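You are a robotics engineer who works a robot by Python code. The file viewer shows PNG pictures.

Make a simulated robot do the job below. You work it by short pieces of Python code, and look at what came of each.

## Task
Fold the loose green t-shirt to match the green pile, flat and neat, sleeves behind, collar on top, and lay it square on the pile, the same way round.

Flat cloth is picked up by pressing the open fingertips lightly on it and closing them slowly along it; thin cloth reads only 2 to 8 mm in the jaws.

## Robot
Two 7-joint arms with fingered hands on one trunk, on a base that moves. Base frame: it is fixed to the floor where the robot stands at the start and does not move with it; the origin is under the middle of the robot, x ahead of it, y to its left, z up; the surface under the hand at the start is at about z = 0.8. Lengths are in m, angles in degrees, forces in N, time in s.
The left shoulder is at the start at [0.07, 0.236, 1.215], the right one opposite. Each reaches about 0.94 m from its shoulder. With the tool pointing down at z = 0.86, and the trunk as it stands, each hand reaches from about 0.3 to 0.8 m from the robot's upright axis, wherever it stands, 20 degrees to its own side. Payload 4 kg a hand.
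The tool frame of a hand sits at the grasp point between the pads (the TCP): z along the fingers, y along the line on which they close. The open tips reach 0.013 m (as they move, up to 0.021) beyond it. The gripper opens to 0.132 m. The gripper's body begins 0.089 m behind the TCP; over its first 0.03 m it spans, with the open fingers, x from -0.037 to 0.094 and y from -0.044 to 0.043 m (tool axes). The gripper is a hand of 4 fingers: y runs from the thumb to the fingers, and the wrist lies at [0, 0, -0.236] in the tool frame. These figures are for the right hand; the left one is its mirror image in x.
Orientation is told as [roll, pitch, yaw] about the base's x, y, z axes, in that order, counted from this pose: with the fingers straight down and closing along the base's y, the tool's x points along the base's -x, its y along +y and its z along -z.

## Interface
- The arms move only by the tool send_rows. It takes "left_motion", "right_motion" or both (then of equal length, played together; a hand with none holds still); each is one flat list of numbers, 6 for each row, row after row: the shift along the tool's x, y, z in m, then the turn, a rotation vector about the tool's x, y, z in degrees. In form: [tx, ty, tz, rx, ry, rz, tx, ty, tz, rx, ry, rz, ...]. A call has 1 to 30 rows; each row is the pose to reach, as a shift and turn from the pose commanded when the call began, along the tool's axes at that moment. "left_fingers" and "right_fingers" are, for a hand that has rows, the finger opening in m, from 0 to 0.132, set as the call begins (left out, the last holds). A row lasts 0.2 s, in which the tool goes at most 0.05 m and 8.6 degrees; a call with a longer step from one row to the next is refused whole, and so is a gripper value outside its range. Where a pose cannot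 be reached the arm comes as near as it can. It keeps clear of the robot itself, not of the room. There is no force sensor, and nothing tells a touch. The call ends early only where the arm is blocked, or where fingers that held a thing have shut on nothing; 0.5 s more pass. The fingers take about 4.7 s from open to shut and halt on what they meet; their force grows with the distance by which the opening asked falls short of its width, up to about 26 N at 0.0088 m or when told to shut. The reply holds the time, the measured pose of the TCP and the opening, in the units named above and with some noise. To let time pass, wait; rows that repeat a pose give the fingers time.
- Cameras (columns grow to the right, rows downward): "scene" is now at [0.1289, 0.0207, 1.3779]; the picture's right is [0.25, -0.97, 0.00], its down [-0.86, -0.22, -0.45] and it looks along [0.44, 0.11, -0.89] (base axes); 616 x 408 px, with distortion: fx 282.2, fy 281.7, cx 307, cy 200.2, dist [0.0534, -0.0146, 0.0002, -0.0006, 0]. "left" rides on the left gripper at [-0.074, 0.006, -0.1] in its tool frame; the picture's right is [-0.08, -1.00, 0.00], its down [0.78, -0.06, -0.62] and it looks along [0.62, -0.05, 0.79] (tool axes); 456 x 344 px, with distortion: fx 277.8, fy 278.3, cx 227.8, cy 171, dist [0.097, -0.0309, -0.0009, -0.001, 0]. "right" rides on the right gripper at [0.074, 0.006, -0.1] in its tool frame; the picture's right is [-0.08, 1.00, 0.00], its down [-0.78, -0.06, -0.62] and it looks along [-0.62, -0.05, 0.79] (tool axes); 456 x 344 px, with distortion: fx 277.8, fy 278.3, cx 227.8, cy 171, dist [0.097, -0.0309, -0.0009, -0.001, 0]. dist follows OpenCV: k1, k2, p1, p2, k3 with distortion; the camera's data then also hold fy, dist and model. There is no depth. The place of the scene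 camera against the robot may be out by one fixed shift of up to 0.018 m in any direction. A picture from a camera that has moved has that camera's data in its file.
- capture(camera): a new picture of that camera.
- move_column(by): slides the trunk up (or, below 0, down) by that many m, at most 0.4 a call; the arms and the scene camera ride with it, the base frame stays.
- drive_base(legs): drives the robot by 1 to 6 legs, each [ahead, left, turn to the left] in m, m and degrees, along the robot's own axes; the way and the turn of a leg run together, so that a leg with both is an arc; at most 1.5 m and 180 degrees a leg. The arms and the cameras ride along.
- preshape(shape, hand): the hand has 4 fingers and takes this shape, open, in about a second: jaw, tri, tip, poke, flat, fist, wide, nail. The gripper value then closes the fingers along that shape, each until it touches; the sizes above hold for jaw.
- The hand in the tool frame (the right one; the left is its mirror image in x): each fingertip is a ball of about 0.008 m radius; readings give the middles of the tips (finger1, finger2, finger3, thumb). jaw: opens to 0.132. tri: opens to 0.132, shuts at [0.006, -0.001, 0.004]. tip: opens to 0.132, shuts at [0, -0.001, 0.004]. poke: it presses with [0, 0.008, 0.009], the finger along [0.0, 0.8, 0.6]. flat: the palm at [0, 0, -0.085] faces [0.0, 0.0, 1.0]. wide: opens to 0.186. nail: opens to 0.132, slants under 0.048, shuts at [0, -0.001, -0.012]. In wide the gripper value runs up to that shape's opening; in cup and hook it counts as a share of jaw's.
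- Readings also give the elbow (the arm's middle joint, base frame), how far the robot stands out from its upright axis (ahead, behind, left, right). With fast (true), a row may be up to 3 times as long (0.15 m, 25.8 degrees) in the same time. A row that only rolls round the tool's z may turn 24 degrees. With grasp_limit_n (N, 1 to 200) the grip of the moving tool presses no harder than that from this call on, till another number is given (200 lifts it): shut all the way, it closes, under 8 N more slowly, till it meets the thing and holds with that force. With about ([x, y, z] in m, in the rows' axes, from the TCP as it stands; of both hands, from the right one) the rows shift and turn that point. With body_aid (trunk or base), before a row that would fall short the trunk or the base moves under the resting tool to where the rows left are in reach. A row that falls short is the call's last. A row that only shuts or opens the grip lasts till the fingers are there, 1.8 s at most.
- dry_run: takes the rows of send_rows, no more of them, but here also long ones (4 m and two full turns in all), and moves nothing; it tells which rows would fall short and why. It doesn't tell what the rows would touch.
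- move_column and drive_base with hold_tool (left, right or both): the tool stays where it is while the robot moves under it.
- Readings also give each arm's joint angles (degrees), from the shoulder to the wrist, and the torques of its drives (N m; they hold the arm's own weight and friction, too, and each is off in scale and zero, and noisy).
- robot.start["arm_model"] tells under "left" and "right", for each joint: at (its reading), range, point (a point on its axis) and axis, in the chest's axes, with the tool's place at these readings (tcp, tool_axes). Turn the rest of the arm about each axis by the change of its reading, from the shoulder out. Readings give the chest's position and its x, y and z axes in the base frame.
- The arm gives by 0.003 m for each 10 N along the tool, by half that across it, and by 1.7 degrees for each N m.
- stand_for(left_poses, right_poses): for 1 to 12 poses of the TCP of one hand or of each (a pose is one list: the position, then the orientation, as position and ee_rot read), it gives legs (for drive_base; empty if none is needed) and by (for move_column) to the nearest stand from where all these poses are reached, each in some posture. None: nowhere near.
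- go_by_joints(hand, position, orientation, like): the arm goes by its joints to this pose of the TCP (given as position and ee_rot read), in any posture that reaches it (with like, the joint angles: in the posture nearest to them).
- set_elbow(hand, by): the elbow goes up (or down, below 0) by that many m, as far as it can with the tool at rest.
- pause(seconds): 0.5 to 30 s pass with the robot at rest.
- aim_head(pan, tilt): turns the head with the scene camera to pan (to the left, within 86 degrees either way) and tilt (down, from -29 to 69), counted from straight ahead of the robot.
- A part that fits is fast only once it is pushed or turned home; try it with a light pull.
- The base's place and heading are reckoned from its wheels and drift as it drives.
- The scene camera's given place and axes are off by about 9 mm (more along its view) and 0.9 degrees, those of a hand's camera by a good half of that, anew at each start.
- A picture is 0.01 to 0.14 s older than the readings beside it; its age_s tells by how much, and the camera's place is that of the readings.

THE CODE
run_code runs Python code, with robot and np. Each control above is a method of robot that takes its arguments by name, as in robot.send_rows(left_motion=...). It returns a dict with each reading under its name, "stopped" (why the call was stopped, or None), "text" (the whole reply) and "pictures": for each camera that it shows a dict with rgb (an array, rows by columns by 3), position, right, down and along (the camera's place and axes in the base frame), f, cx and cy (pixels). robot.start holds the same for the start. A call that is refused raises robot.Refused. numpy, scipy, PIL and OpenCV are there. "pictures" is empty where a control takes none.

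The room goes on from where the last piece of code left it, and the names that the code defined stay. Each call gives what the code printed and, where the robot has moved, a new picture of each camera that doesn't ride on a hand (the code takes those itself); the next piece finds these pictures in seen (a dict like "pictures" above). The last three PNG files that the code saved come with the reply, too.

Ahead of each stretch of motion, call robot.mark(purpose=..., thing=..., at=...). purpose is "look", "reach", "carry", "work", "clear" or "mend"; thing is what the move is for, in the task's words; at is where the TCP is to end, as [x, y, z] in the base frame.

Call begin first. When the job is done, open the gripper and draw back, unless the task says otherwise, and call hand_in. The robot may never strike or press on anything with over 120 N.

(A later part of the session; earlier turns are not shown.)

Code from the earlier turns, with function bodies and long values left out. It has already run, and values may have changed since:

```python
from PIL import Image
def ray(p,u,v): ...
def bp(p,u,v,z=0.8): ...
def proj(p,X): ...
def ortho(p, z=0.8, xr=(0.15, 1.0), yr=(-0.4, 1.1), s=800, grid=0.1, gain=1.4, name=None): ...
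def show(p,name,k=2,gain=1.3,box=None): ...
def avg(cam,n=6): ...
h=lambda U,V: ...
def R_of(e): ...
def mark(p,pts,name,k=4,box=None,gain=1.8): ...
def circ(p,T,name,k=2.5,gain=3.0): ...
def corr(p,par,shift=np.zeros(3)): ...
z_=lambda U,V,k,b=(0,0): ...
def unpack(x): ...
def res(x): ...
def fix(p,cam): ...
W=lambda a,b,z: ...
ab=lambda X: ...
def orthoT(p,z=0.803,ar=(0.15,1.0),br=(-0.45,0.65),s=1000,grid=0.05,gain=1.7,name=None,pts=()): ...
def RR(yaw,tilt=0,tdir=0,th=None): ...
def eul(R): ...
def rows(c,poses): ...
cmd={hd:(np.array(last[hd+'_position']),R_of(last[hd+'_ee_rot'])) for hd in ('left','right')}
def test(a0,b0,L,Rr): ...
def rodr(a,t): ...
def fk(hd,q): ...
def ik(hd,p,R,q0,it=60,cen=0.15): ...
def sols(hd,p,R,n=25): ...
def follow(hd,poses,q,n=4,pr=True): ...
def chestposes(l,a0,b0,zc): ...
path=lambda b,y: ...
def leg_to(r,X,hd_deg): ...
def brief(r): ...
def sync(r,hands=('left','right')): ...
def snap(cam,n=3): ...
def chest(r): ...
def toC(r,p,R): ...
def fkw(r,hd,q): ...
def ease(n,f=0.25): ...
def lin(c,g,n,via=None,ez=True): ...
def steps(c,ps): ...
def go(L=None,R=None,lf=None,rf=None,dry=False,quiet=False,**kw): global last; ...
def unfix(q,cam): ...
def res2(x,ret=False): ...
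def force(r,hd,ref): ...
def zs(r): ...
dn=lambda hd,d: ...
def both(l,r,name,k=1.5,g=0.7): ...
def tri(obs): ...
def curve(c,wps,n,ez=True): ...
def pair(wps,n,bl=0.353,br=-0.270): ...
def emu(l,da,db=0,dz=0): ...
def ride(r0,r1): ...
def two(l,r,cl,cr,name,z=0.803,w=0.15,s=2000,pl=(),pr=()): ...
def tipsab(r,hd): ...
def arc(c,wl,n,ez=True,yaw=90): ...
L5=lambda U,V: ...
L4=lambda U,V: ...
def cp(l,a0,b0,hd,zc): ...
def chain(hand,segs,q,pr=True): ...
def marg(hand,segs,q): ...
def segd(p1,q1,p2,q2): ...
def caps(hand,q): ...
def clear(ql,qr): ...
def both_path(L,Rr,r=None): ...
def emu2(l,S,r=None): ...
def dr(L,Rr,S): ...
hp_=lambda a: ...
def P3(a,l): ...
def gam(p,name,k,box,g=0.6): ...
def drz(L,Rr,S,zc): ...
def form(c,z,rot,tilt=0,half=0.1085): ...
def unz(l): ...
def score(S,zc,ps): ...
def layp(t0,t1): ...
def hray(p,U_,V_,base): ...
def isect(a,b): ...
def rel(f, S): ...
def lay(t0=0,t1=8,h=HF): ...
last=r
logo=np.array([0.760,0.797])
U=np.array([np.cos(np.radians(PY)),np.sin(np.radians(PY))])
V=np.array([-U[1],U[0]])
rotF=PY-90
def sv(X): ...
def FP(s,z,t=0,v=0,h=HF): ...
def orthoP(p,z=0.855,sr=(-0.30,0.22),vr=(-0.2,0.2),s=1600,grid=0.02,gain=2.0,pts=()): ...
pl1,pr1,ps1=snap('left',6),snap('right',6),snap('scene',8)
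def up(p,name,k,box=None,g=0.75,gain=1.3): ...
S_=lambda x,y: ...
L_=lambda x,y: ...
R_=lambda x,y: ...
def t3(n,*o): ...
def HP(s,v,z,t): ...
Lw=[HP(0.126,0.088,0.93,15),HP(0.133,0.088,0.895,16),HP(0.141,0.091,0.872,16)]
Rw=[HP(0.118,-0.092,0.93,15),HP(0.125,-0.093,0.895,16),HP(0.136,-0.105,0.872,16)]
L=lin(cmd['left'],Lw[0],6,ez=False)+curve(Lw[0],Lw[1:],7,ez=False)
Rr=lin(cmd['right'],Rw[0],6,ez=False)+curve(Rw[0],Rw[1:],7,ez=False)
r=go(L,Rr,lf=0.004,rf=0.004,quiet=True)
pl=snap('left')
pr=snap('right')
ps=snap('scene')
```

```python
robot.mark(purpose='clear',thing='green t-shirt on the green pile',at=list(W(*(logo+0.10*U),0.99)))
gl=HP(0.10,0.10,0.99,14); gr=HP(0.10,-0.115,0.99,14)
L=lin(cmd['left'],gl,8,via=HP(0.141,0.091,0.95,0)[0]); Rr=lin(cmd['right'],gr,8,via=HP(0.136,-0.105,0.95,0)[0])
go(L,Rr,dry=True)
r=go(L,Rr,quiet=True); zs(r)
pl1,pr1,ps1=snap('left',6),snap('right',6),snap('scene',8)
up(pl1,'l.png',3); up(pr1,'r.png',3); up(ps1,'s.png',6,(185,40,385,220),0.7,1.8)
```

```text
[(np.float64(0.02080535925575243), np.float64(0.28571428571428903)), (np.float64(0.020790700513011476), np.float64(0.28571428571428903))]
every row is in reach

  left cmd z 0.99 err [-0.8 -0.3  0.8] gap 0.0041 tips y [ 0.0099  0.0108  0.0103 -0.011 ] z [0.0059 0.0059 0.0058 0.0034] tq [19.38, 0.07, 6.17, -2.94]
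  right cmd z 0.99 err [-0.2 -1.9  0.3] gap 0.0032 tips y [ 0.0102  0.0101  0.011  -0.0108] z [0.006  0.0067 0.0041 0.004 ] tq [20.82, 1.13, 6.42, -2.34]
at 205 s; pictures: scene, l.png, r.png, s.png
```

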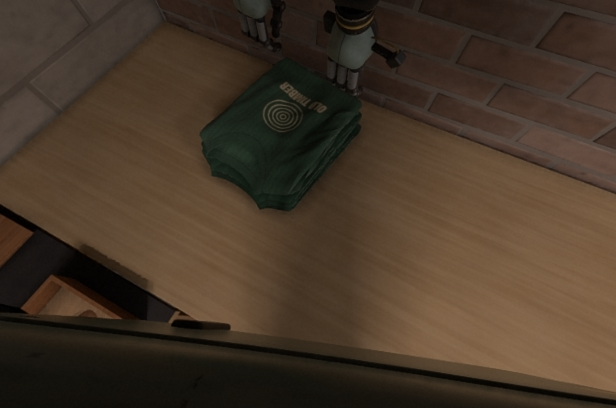

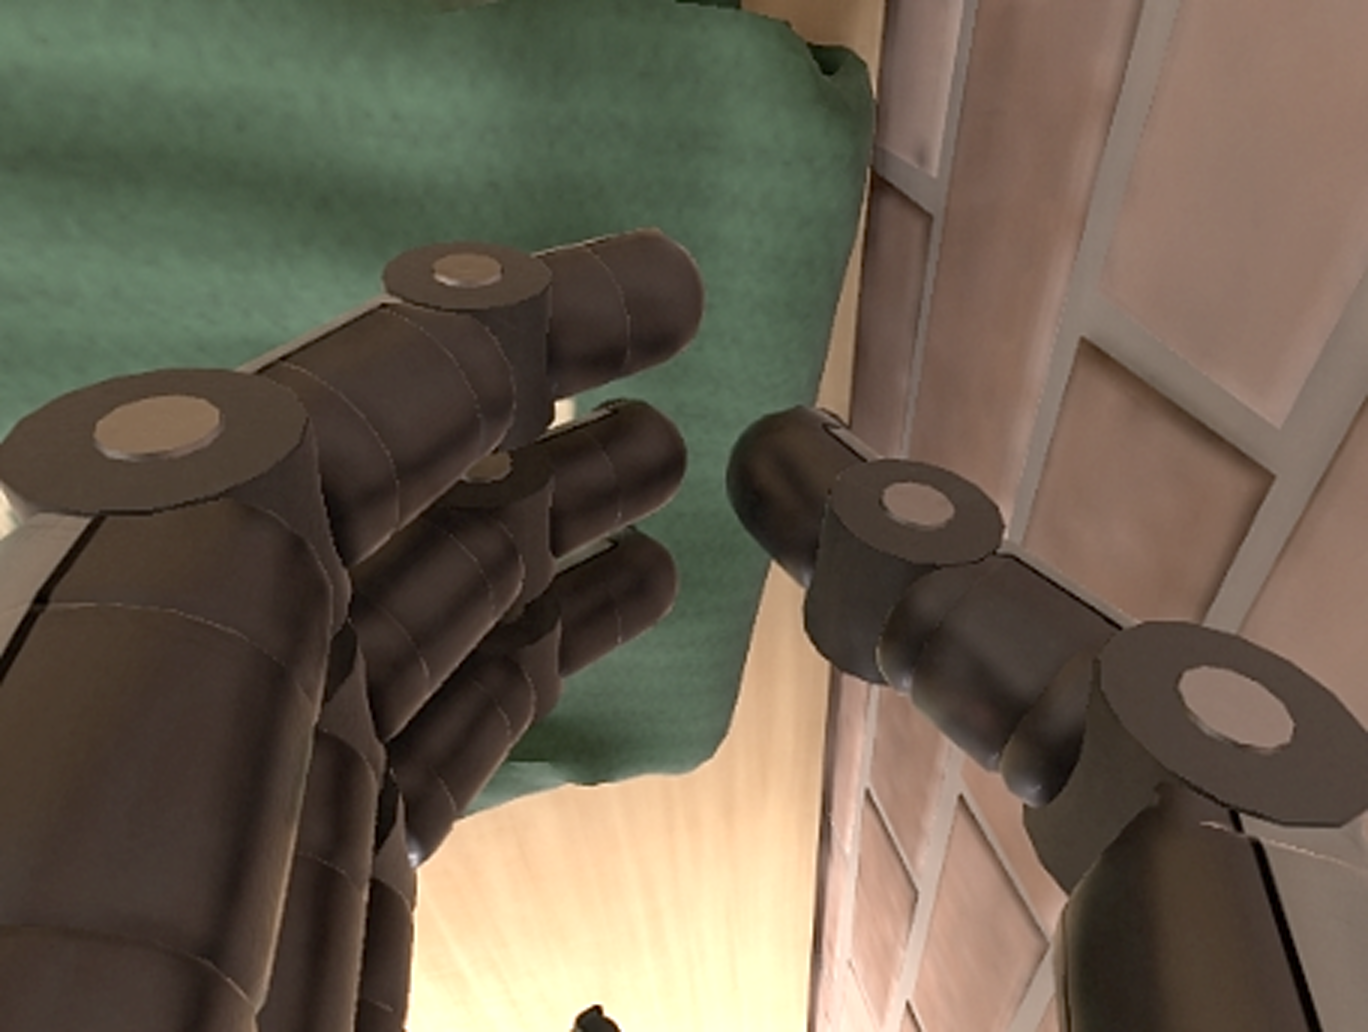

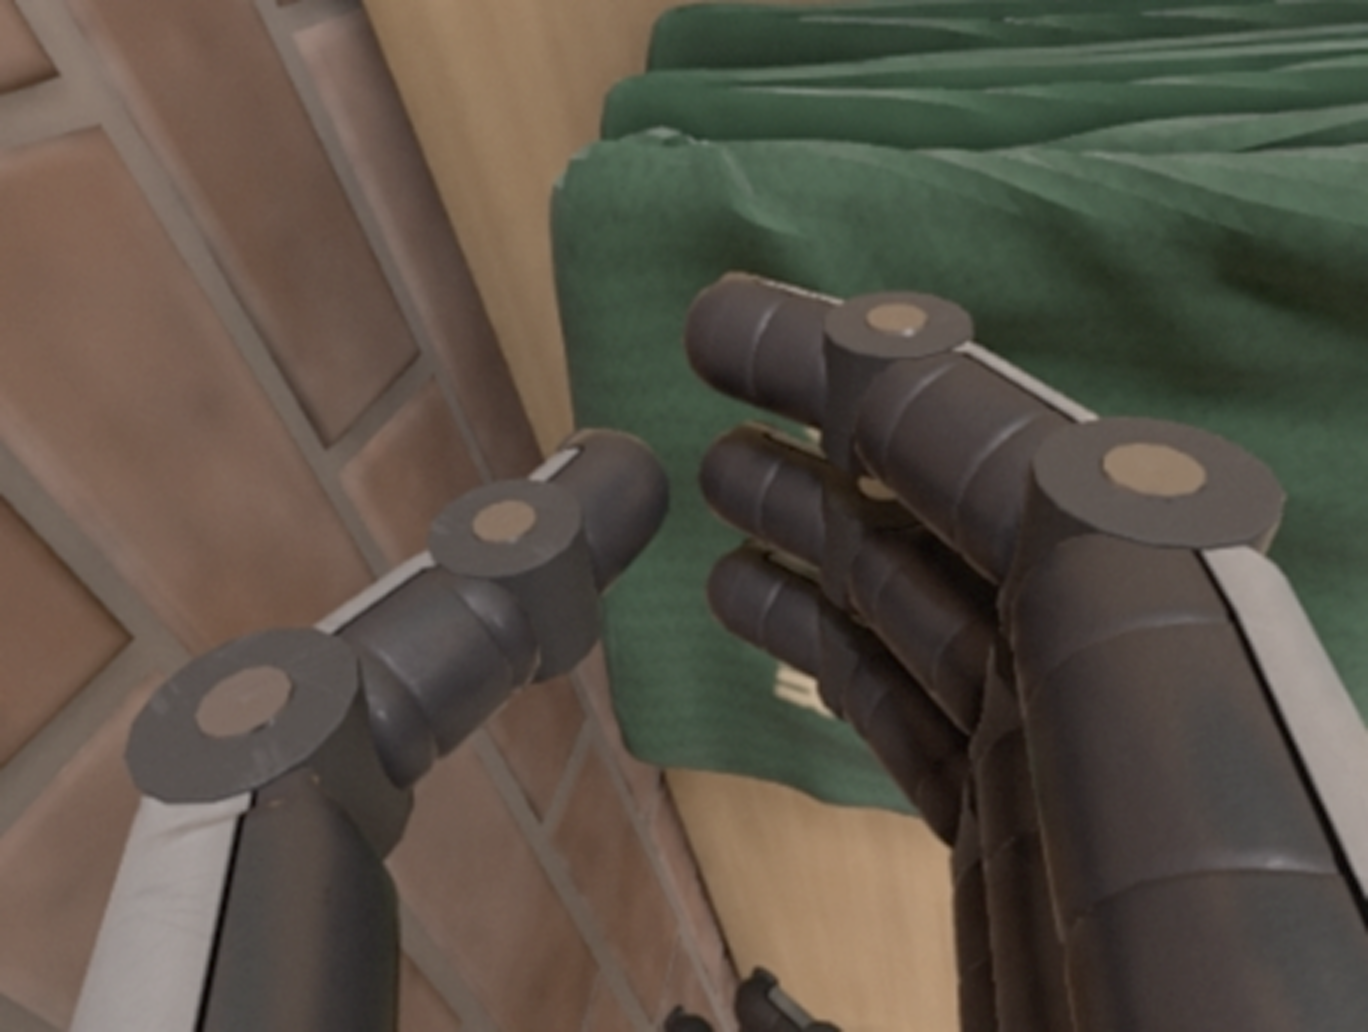

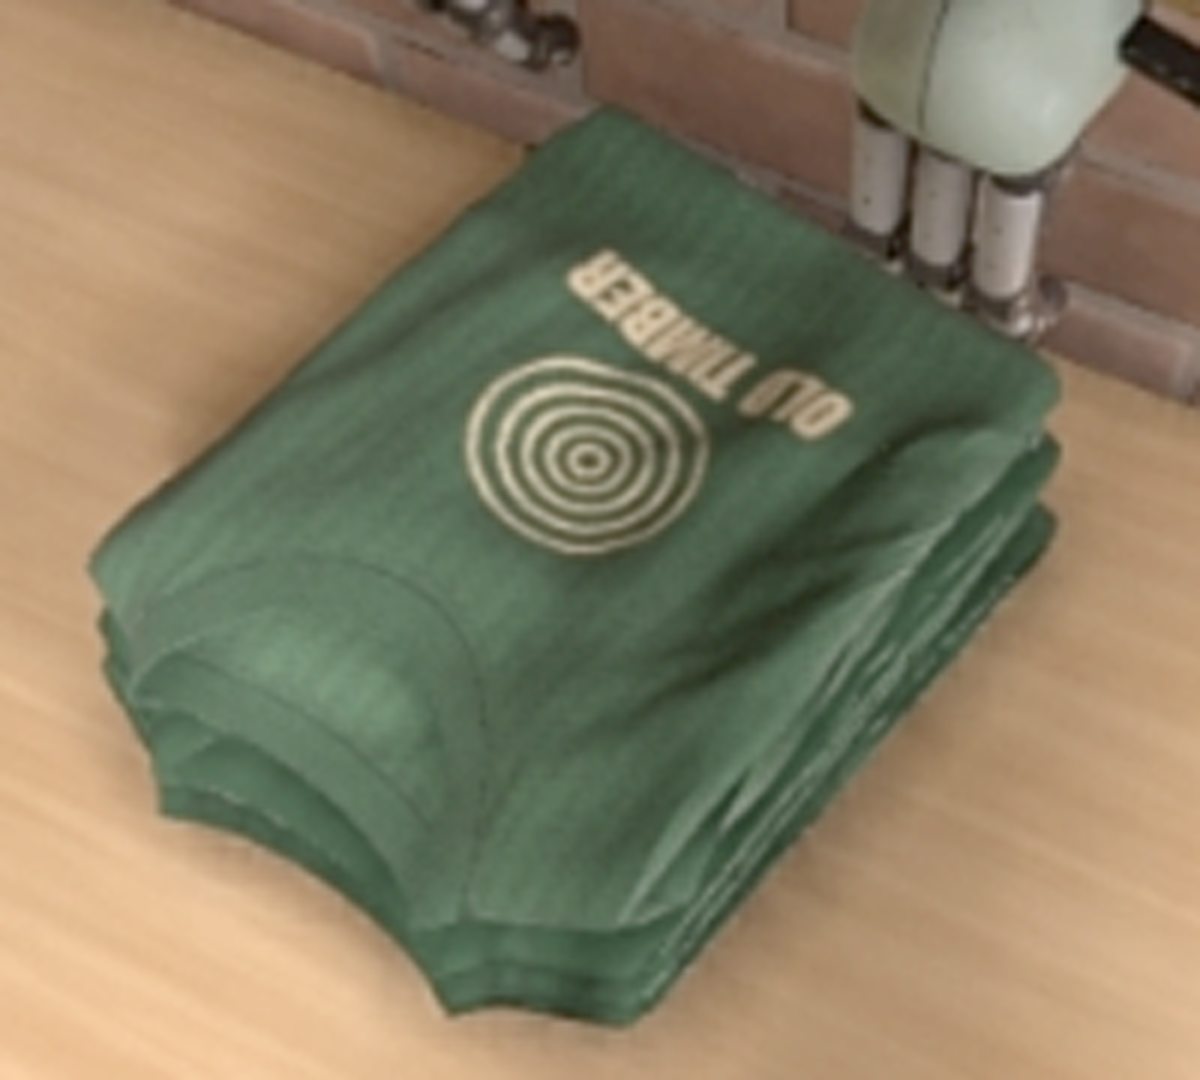

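```python
t3('nose right',S_(1055,378),L_(712,760),R_(560,185))
t3('nose right LR',L_(712,760),R_(560,185))
t3('nose left',S_(605,107),L_(868,75),R_(632,752))
t3('nose left LR',L_(868,75),R_(632,752))
t3('R far',S_(606,251),R_(775,696))
t3('pile far right top',S_(1058,452),R_(610,90))
for n,px,z in [('logo',(588,460),0.882),('HPS L',(130,697),0.868),('HPS R',(420,925),0.868),('shoulder L',(88,565),0.872),('shoulder R',(622,922),0.872),('hem R',(690,905),0.86),('left mid',(330,338),0.878),('right mid',(870,610),0.872),('O',(850,402),0.885),('R',(606,251),0.878)]:
    o=S_(*px); print(n,sv(bp(o[0],*o[1],z)))
Image.fromarray(orthoP(ps1,z=0.875,s=1800,grid=0.02)).save('o.png')
```

```text
nose right [ 0.1554 -0.1244  0.883 ] [0.0024, 0.0014, 0.0034]
nose right LR [ 0.1566 -0.1252  0.884 ] [0.0023, 0.0023]
nose left [0.1699 0.1268 0.877 ] [0.002, 0.0018, 0.002]
nose left LR [0.1701 0.1258 0.876 ] [0.0014, 0.0014]
R far [0.1079 0.0805 0.869 ] [0.0002, 0.0002]
pile far right top [ 0.1599 -0.1327  0.836 ] [0.0016, 0.0016]
logo [0.0042 0.0077 0.882 ]
HPS L [-0.1853  0.0875  0.868 ]
HPS R [-0.1937 -0.0677  0.868 ]
shoulder L [-0.1511  0.1418  0.872 ]
shoulder R [-0.15   -0.1285  0.872 ]
hem R [-0.1251 -0.1408  0.86  ]
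left mid [-0.0077  0.1383  0.878 ]
right mid [ 0.018  -0.1238  0.872 ]
O [ 0.0901 -0.0631  0.885 ]
R [0.1012 0.0743 0.878 ]
at 205 s; pictures: o.png
```

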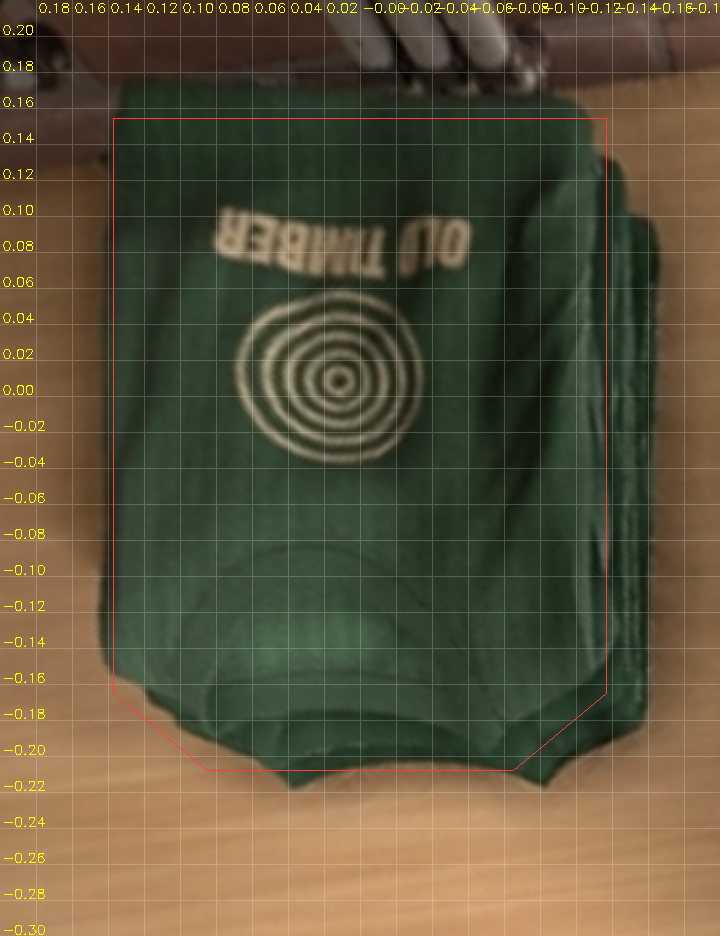

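```python
gl=HP(-0.10,0.20,1.06,0); gr=HP(-0.10,-0.23,1.06,0)
robot.mark(purpose='clear',thing='green t-shirt on the green pile',at=list(W(*(logo-0.10*U),1.06)))
L=lin(cmd['left'],gl,12); Rr=lin(cmd['right'],gr,12)
d=go(L,Rr,dry=True)
if 'every row' in d['text']:
    r=go(L,Rr,lf=0.09,rf=0.09)
    pl1,pr1,ps1=snap('left',6),snap('right',6),snap('scene',8)
    up(pl1,'l.png',3); up(pr1,'r.png',3); up(ps1,'s.png',6,(185,40,385,220),0.7,1.8)
```

```text
[(np.float64(0.022674918413922714), np.float64(1.3548387096774213)), (np.float64(0.02333141313143465), np.float64(1.3548387096774213))]
every row is in reach

t 208.3 stopped None base [0.1758, 0.5148, 27.0] chest z 1.2985
  left ab [0.6946 1.0113 1.0609] rot [-0.1, -0.1, 87.8] gap 0.0881 q [119.9, 39.2, -128.6, 81.5, -74.7, 24.9, -81.2]
     tq [16.21, -2.79, 6.76, -2.74, -0.16, 0.0, 0.12] tips [[-0.0226, 0.053, 0.0059], [0.0001, 0.0535, 0.0066], [0.0234, 0.0532, 0.0052], [0.0002, -0.0536, 0.0042]]
  right ab [0.6218 0.5865 1.0599] rot [-0.1, -0.2, 87.7] gap 0.0892 q [117.7, 17.7, -104.6, 123.0, -70.6, 18.4, 44.5]
     tq [15.39, 0.36, 6.8, -2.36, 0.06, 0.11, 0.05] tips [[0.0226, 0.0518, 0.0064], [-0.0004, 0.0516, 0.0053], [-0.0235, 0.052, 0.0045], [0.0001, -0.0537, 0.0044]]
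at 208 s; pictures: scene, l.png, r.png, s.png
```

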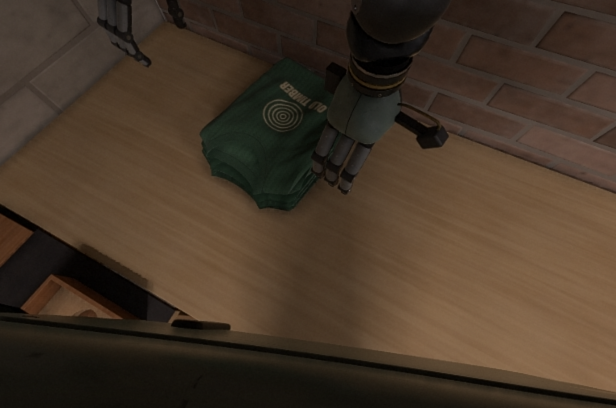

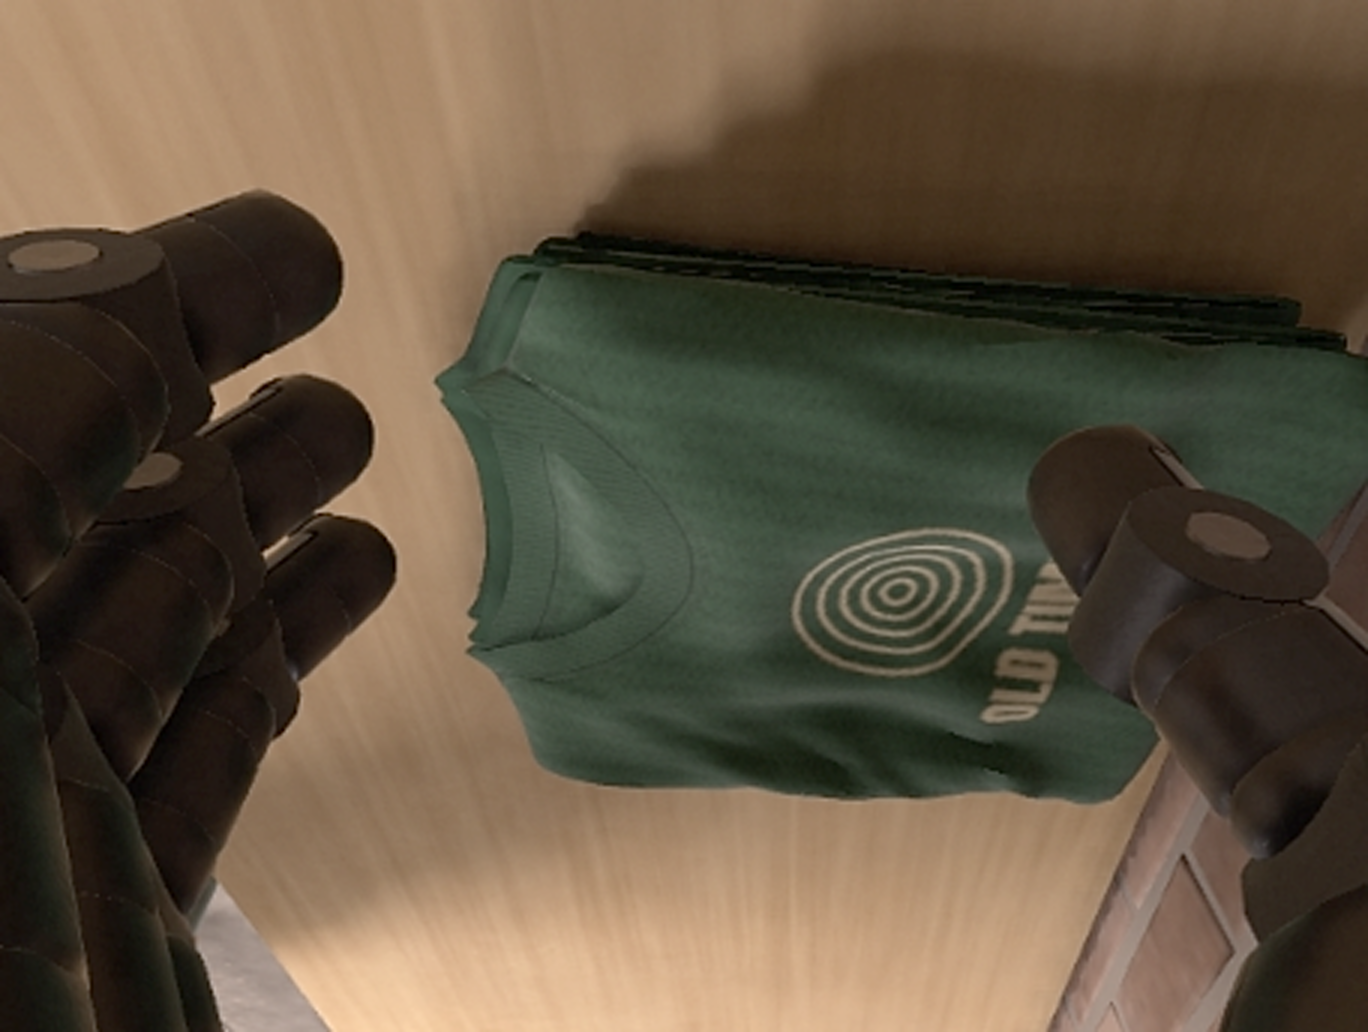

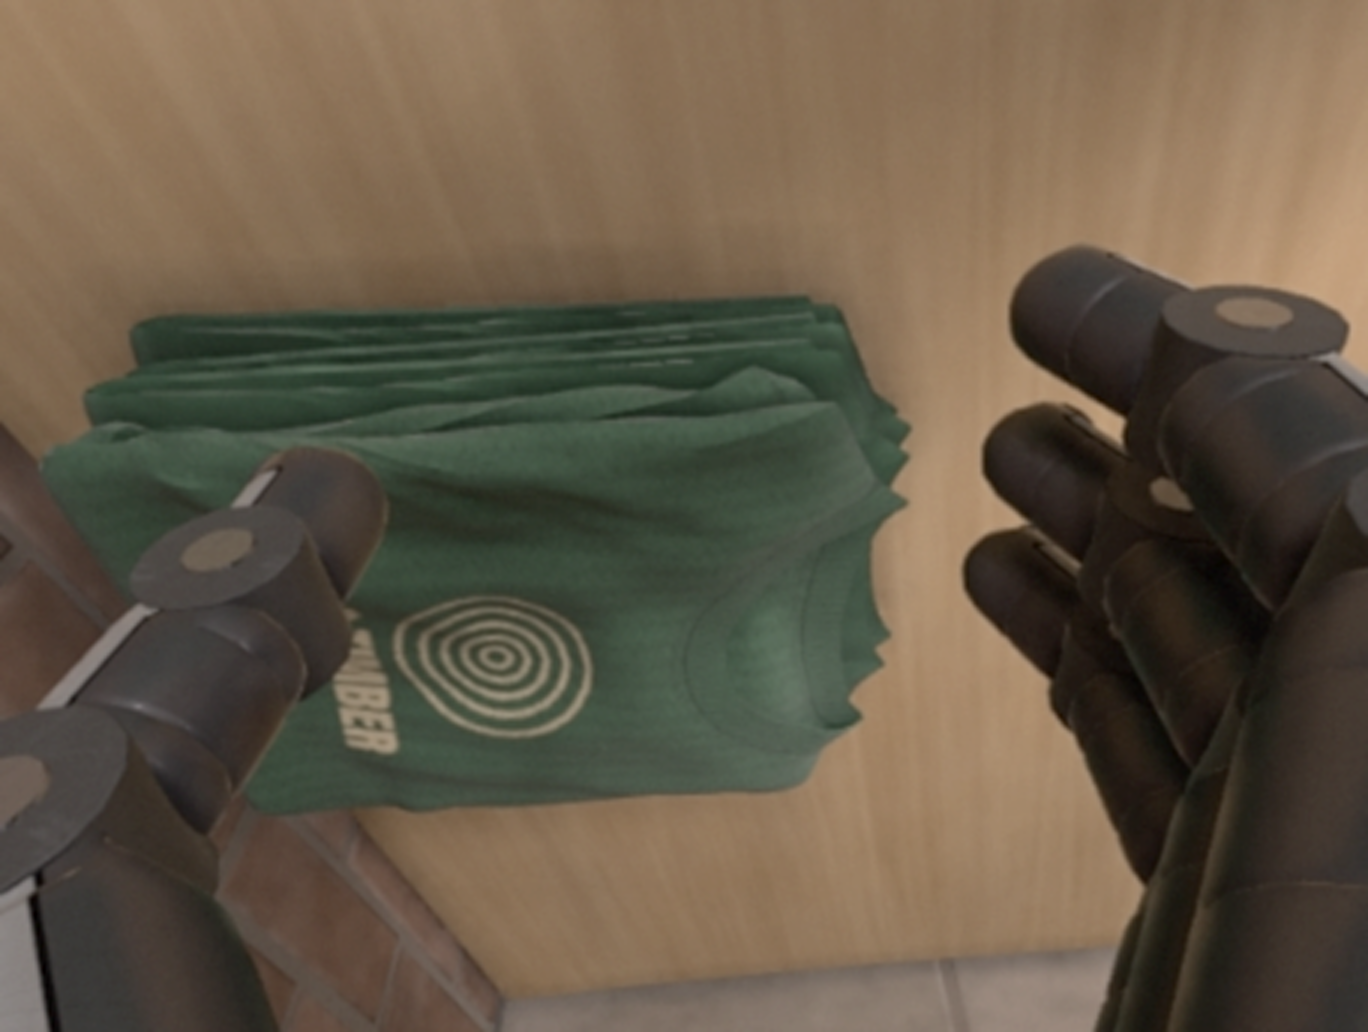

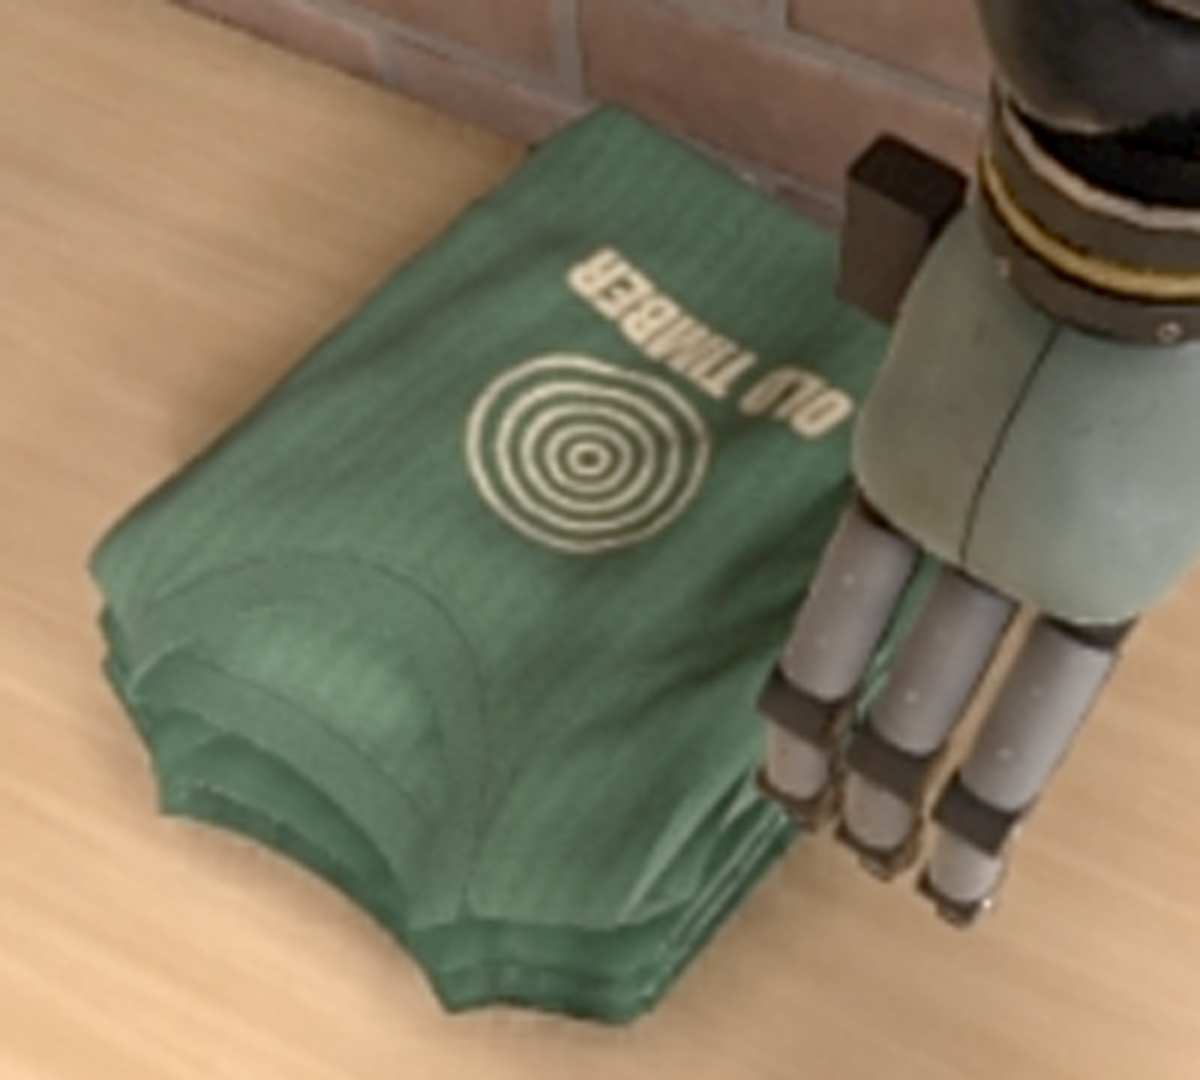

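```python
t3('logo',S_(588,458),L_(900,592),R_(497,657))
t3('HPS L',S_(132,697),L_(470,385),R_(862,715))
t3('HPS R',S_(418,922),L_(467,652),R_(907,502))
t3('shoulder L',S_(90,562),L_(540,268),R_(803,783))
t3('shoulder R',S_(622,922),L_(545,768),R_(835,403))
t3('neck front',L_(693,572),R_(686,660))
t3('pile HPS R',L_(470,635),R_(908,458))
t3('pile HPS L',L_(435,380),R_(884,660))
print(last['left_finger_gap'],last['right_finger_gap'],last['stopped'])
```

```text
logo [0.0103 0.0109 0.874 ] [0.0021, 0.0009, 0.0023]
HPS L [-0.1806  0.0936  0.857 ] [0.0023, 0.0009, 0.0021]
HPS R [-0.1913 -0.0615  0.858 ] [0.0002, 0.0026, 0.0024]
shoulder L [-0.1472  0.1471  0.865 ] [0.0008, 0.0024, 0.003]
shoulder R [-0.1521 -0.1298  0.877 ] [0.0004, 0.0013, 0.0014]
neck front [-0.0841  0.0169  0.876 ] [0.0013, 0.0013]
pile HPS R [-0.1947 -0.0712  0.837 ] [0.0023, 0.0023]
pile HPS L [-0.1984  0.0794  0.83  ] [0.0033, 0.0033]
0.0881 0.0892 None
at 208 s; pictures: none, as the robot has not moved
```

Request:
hand_in()

```text
Handed in.
```

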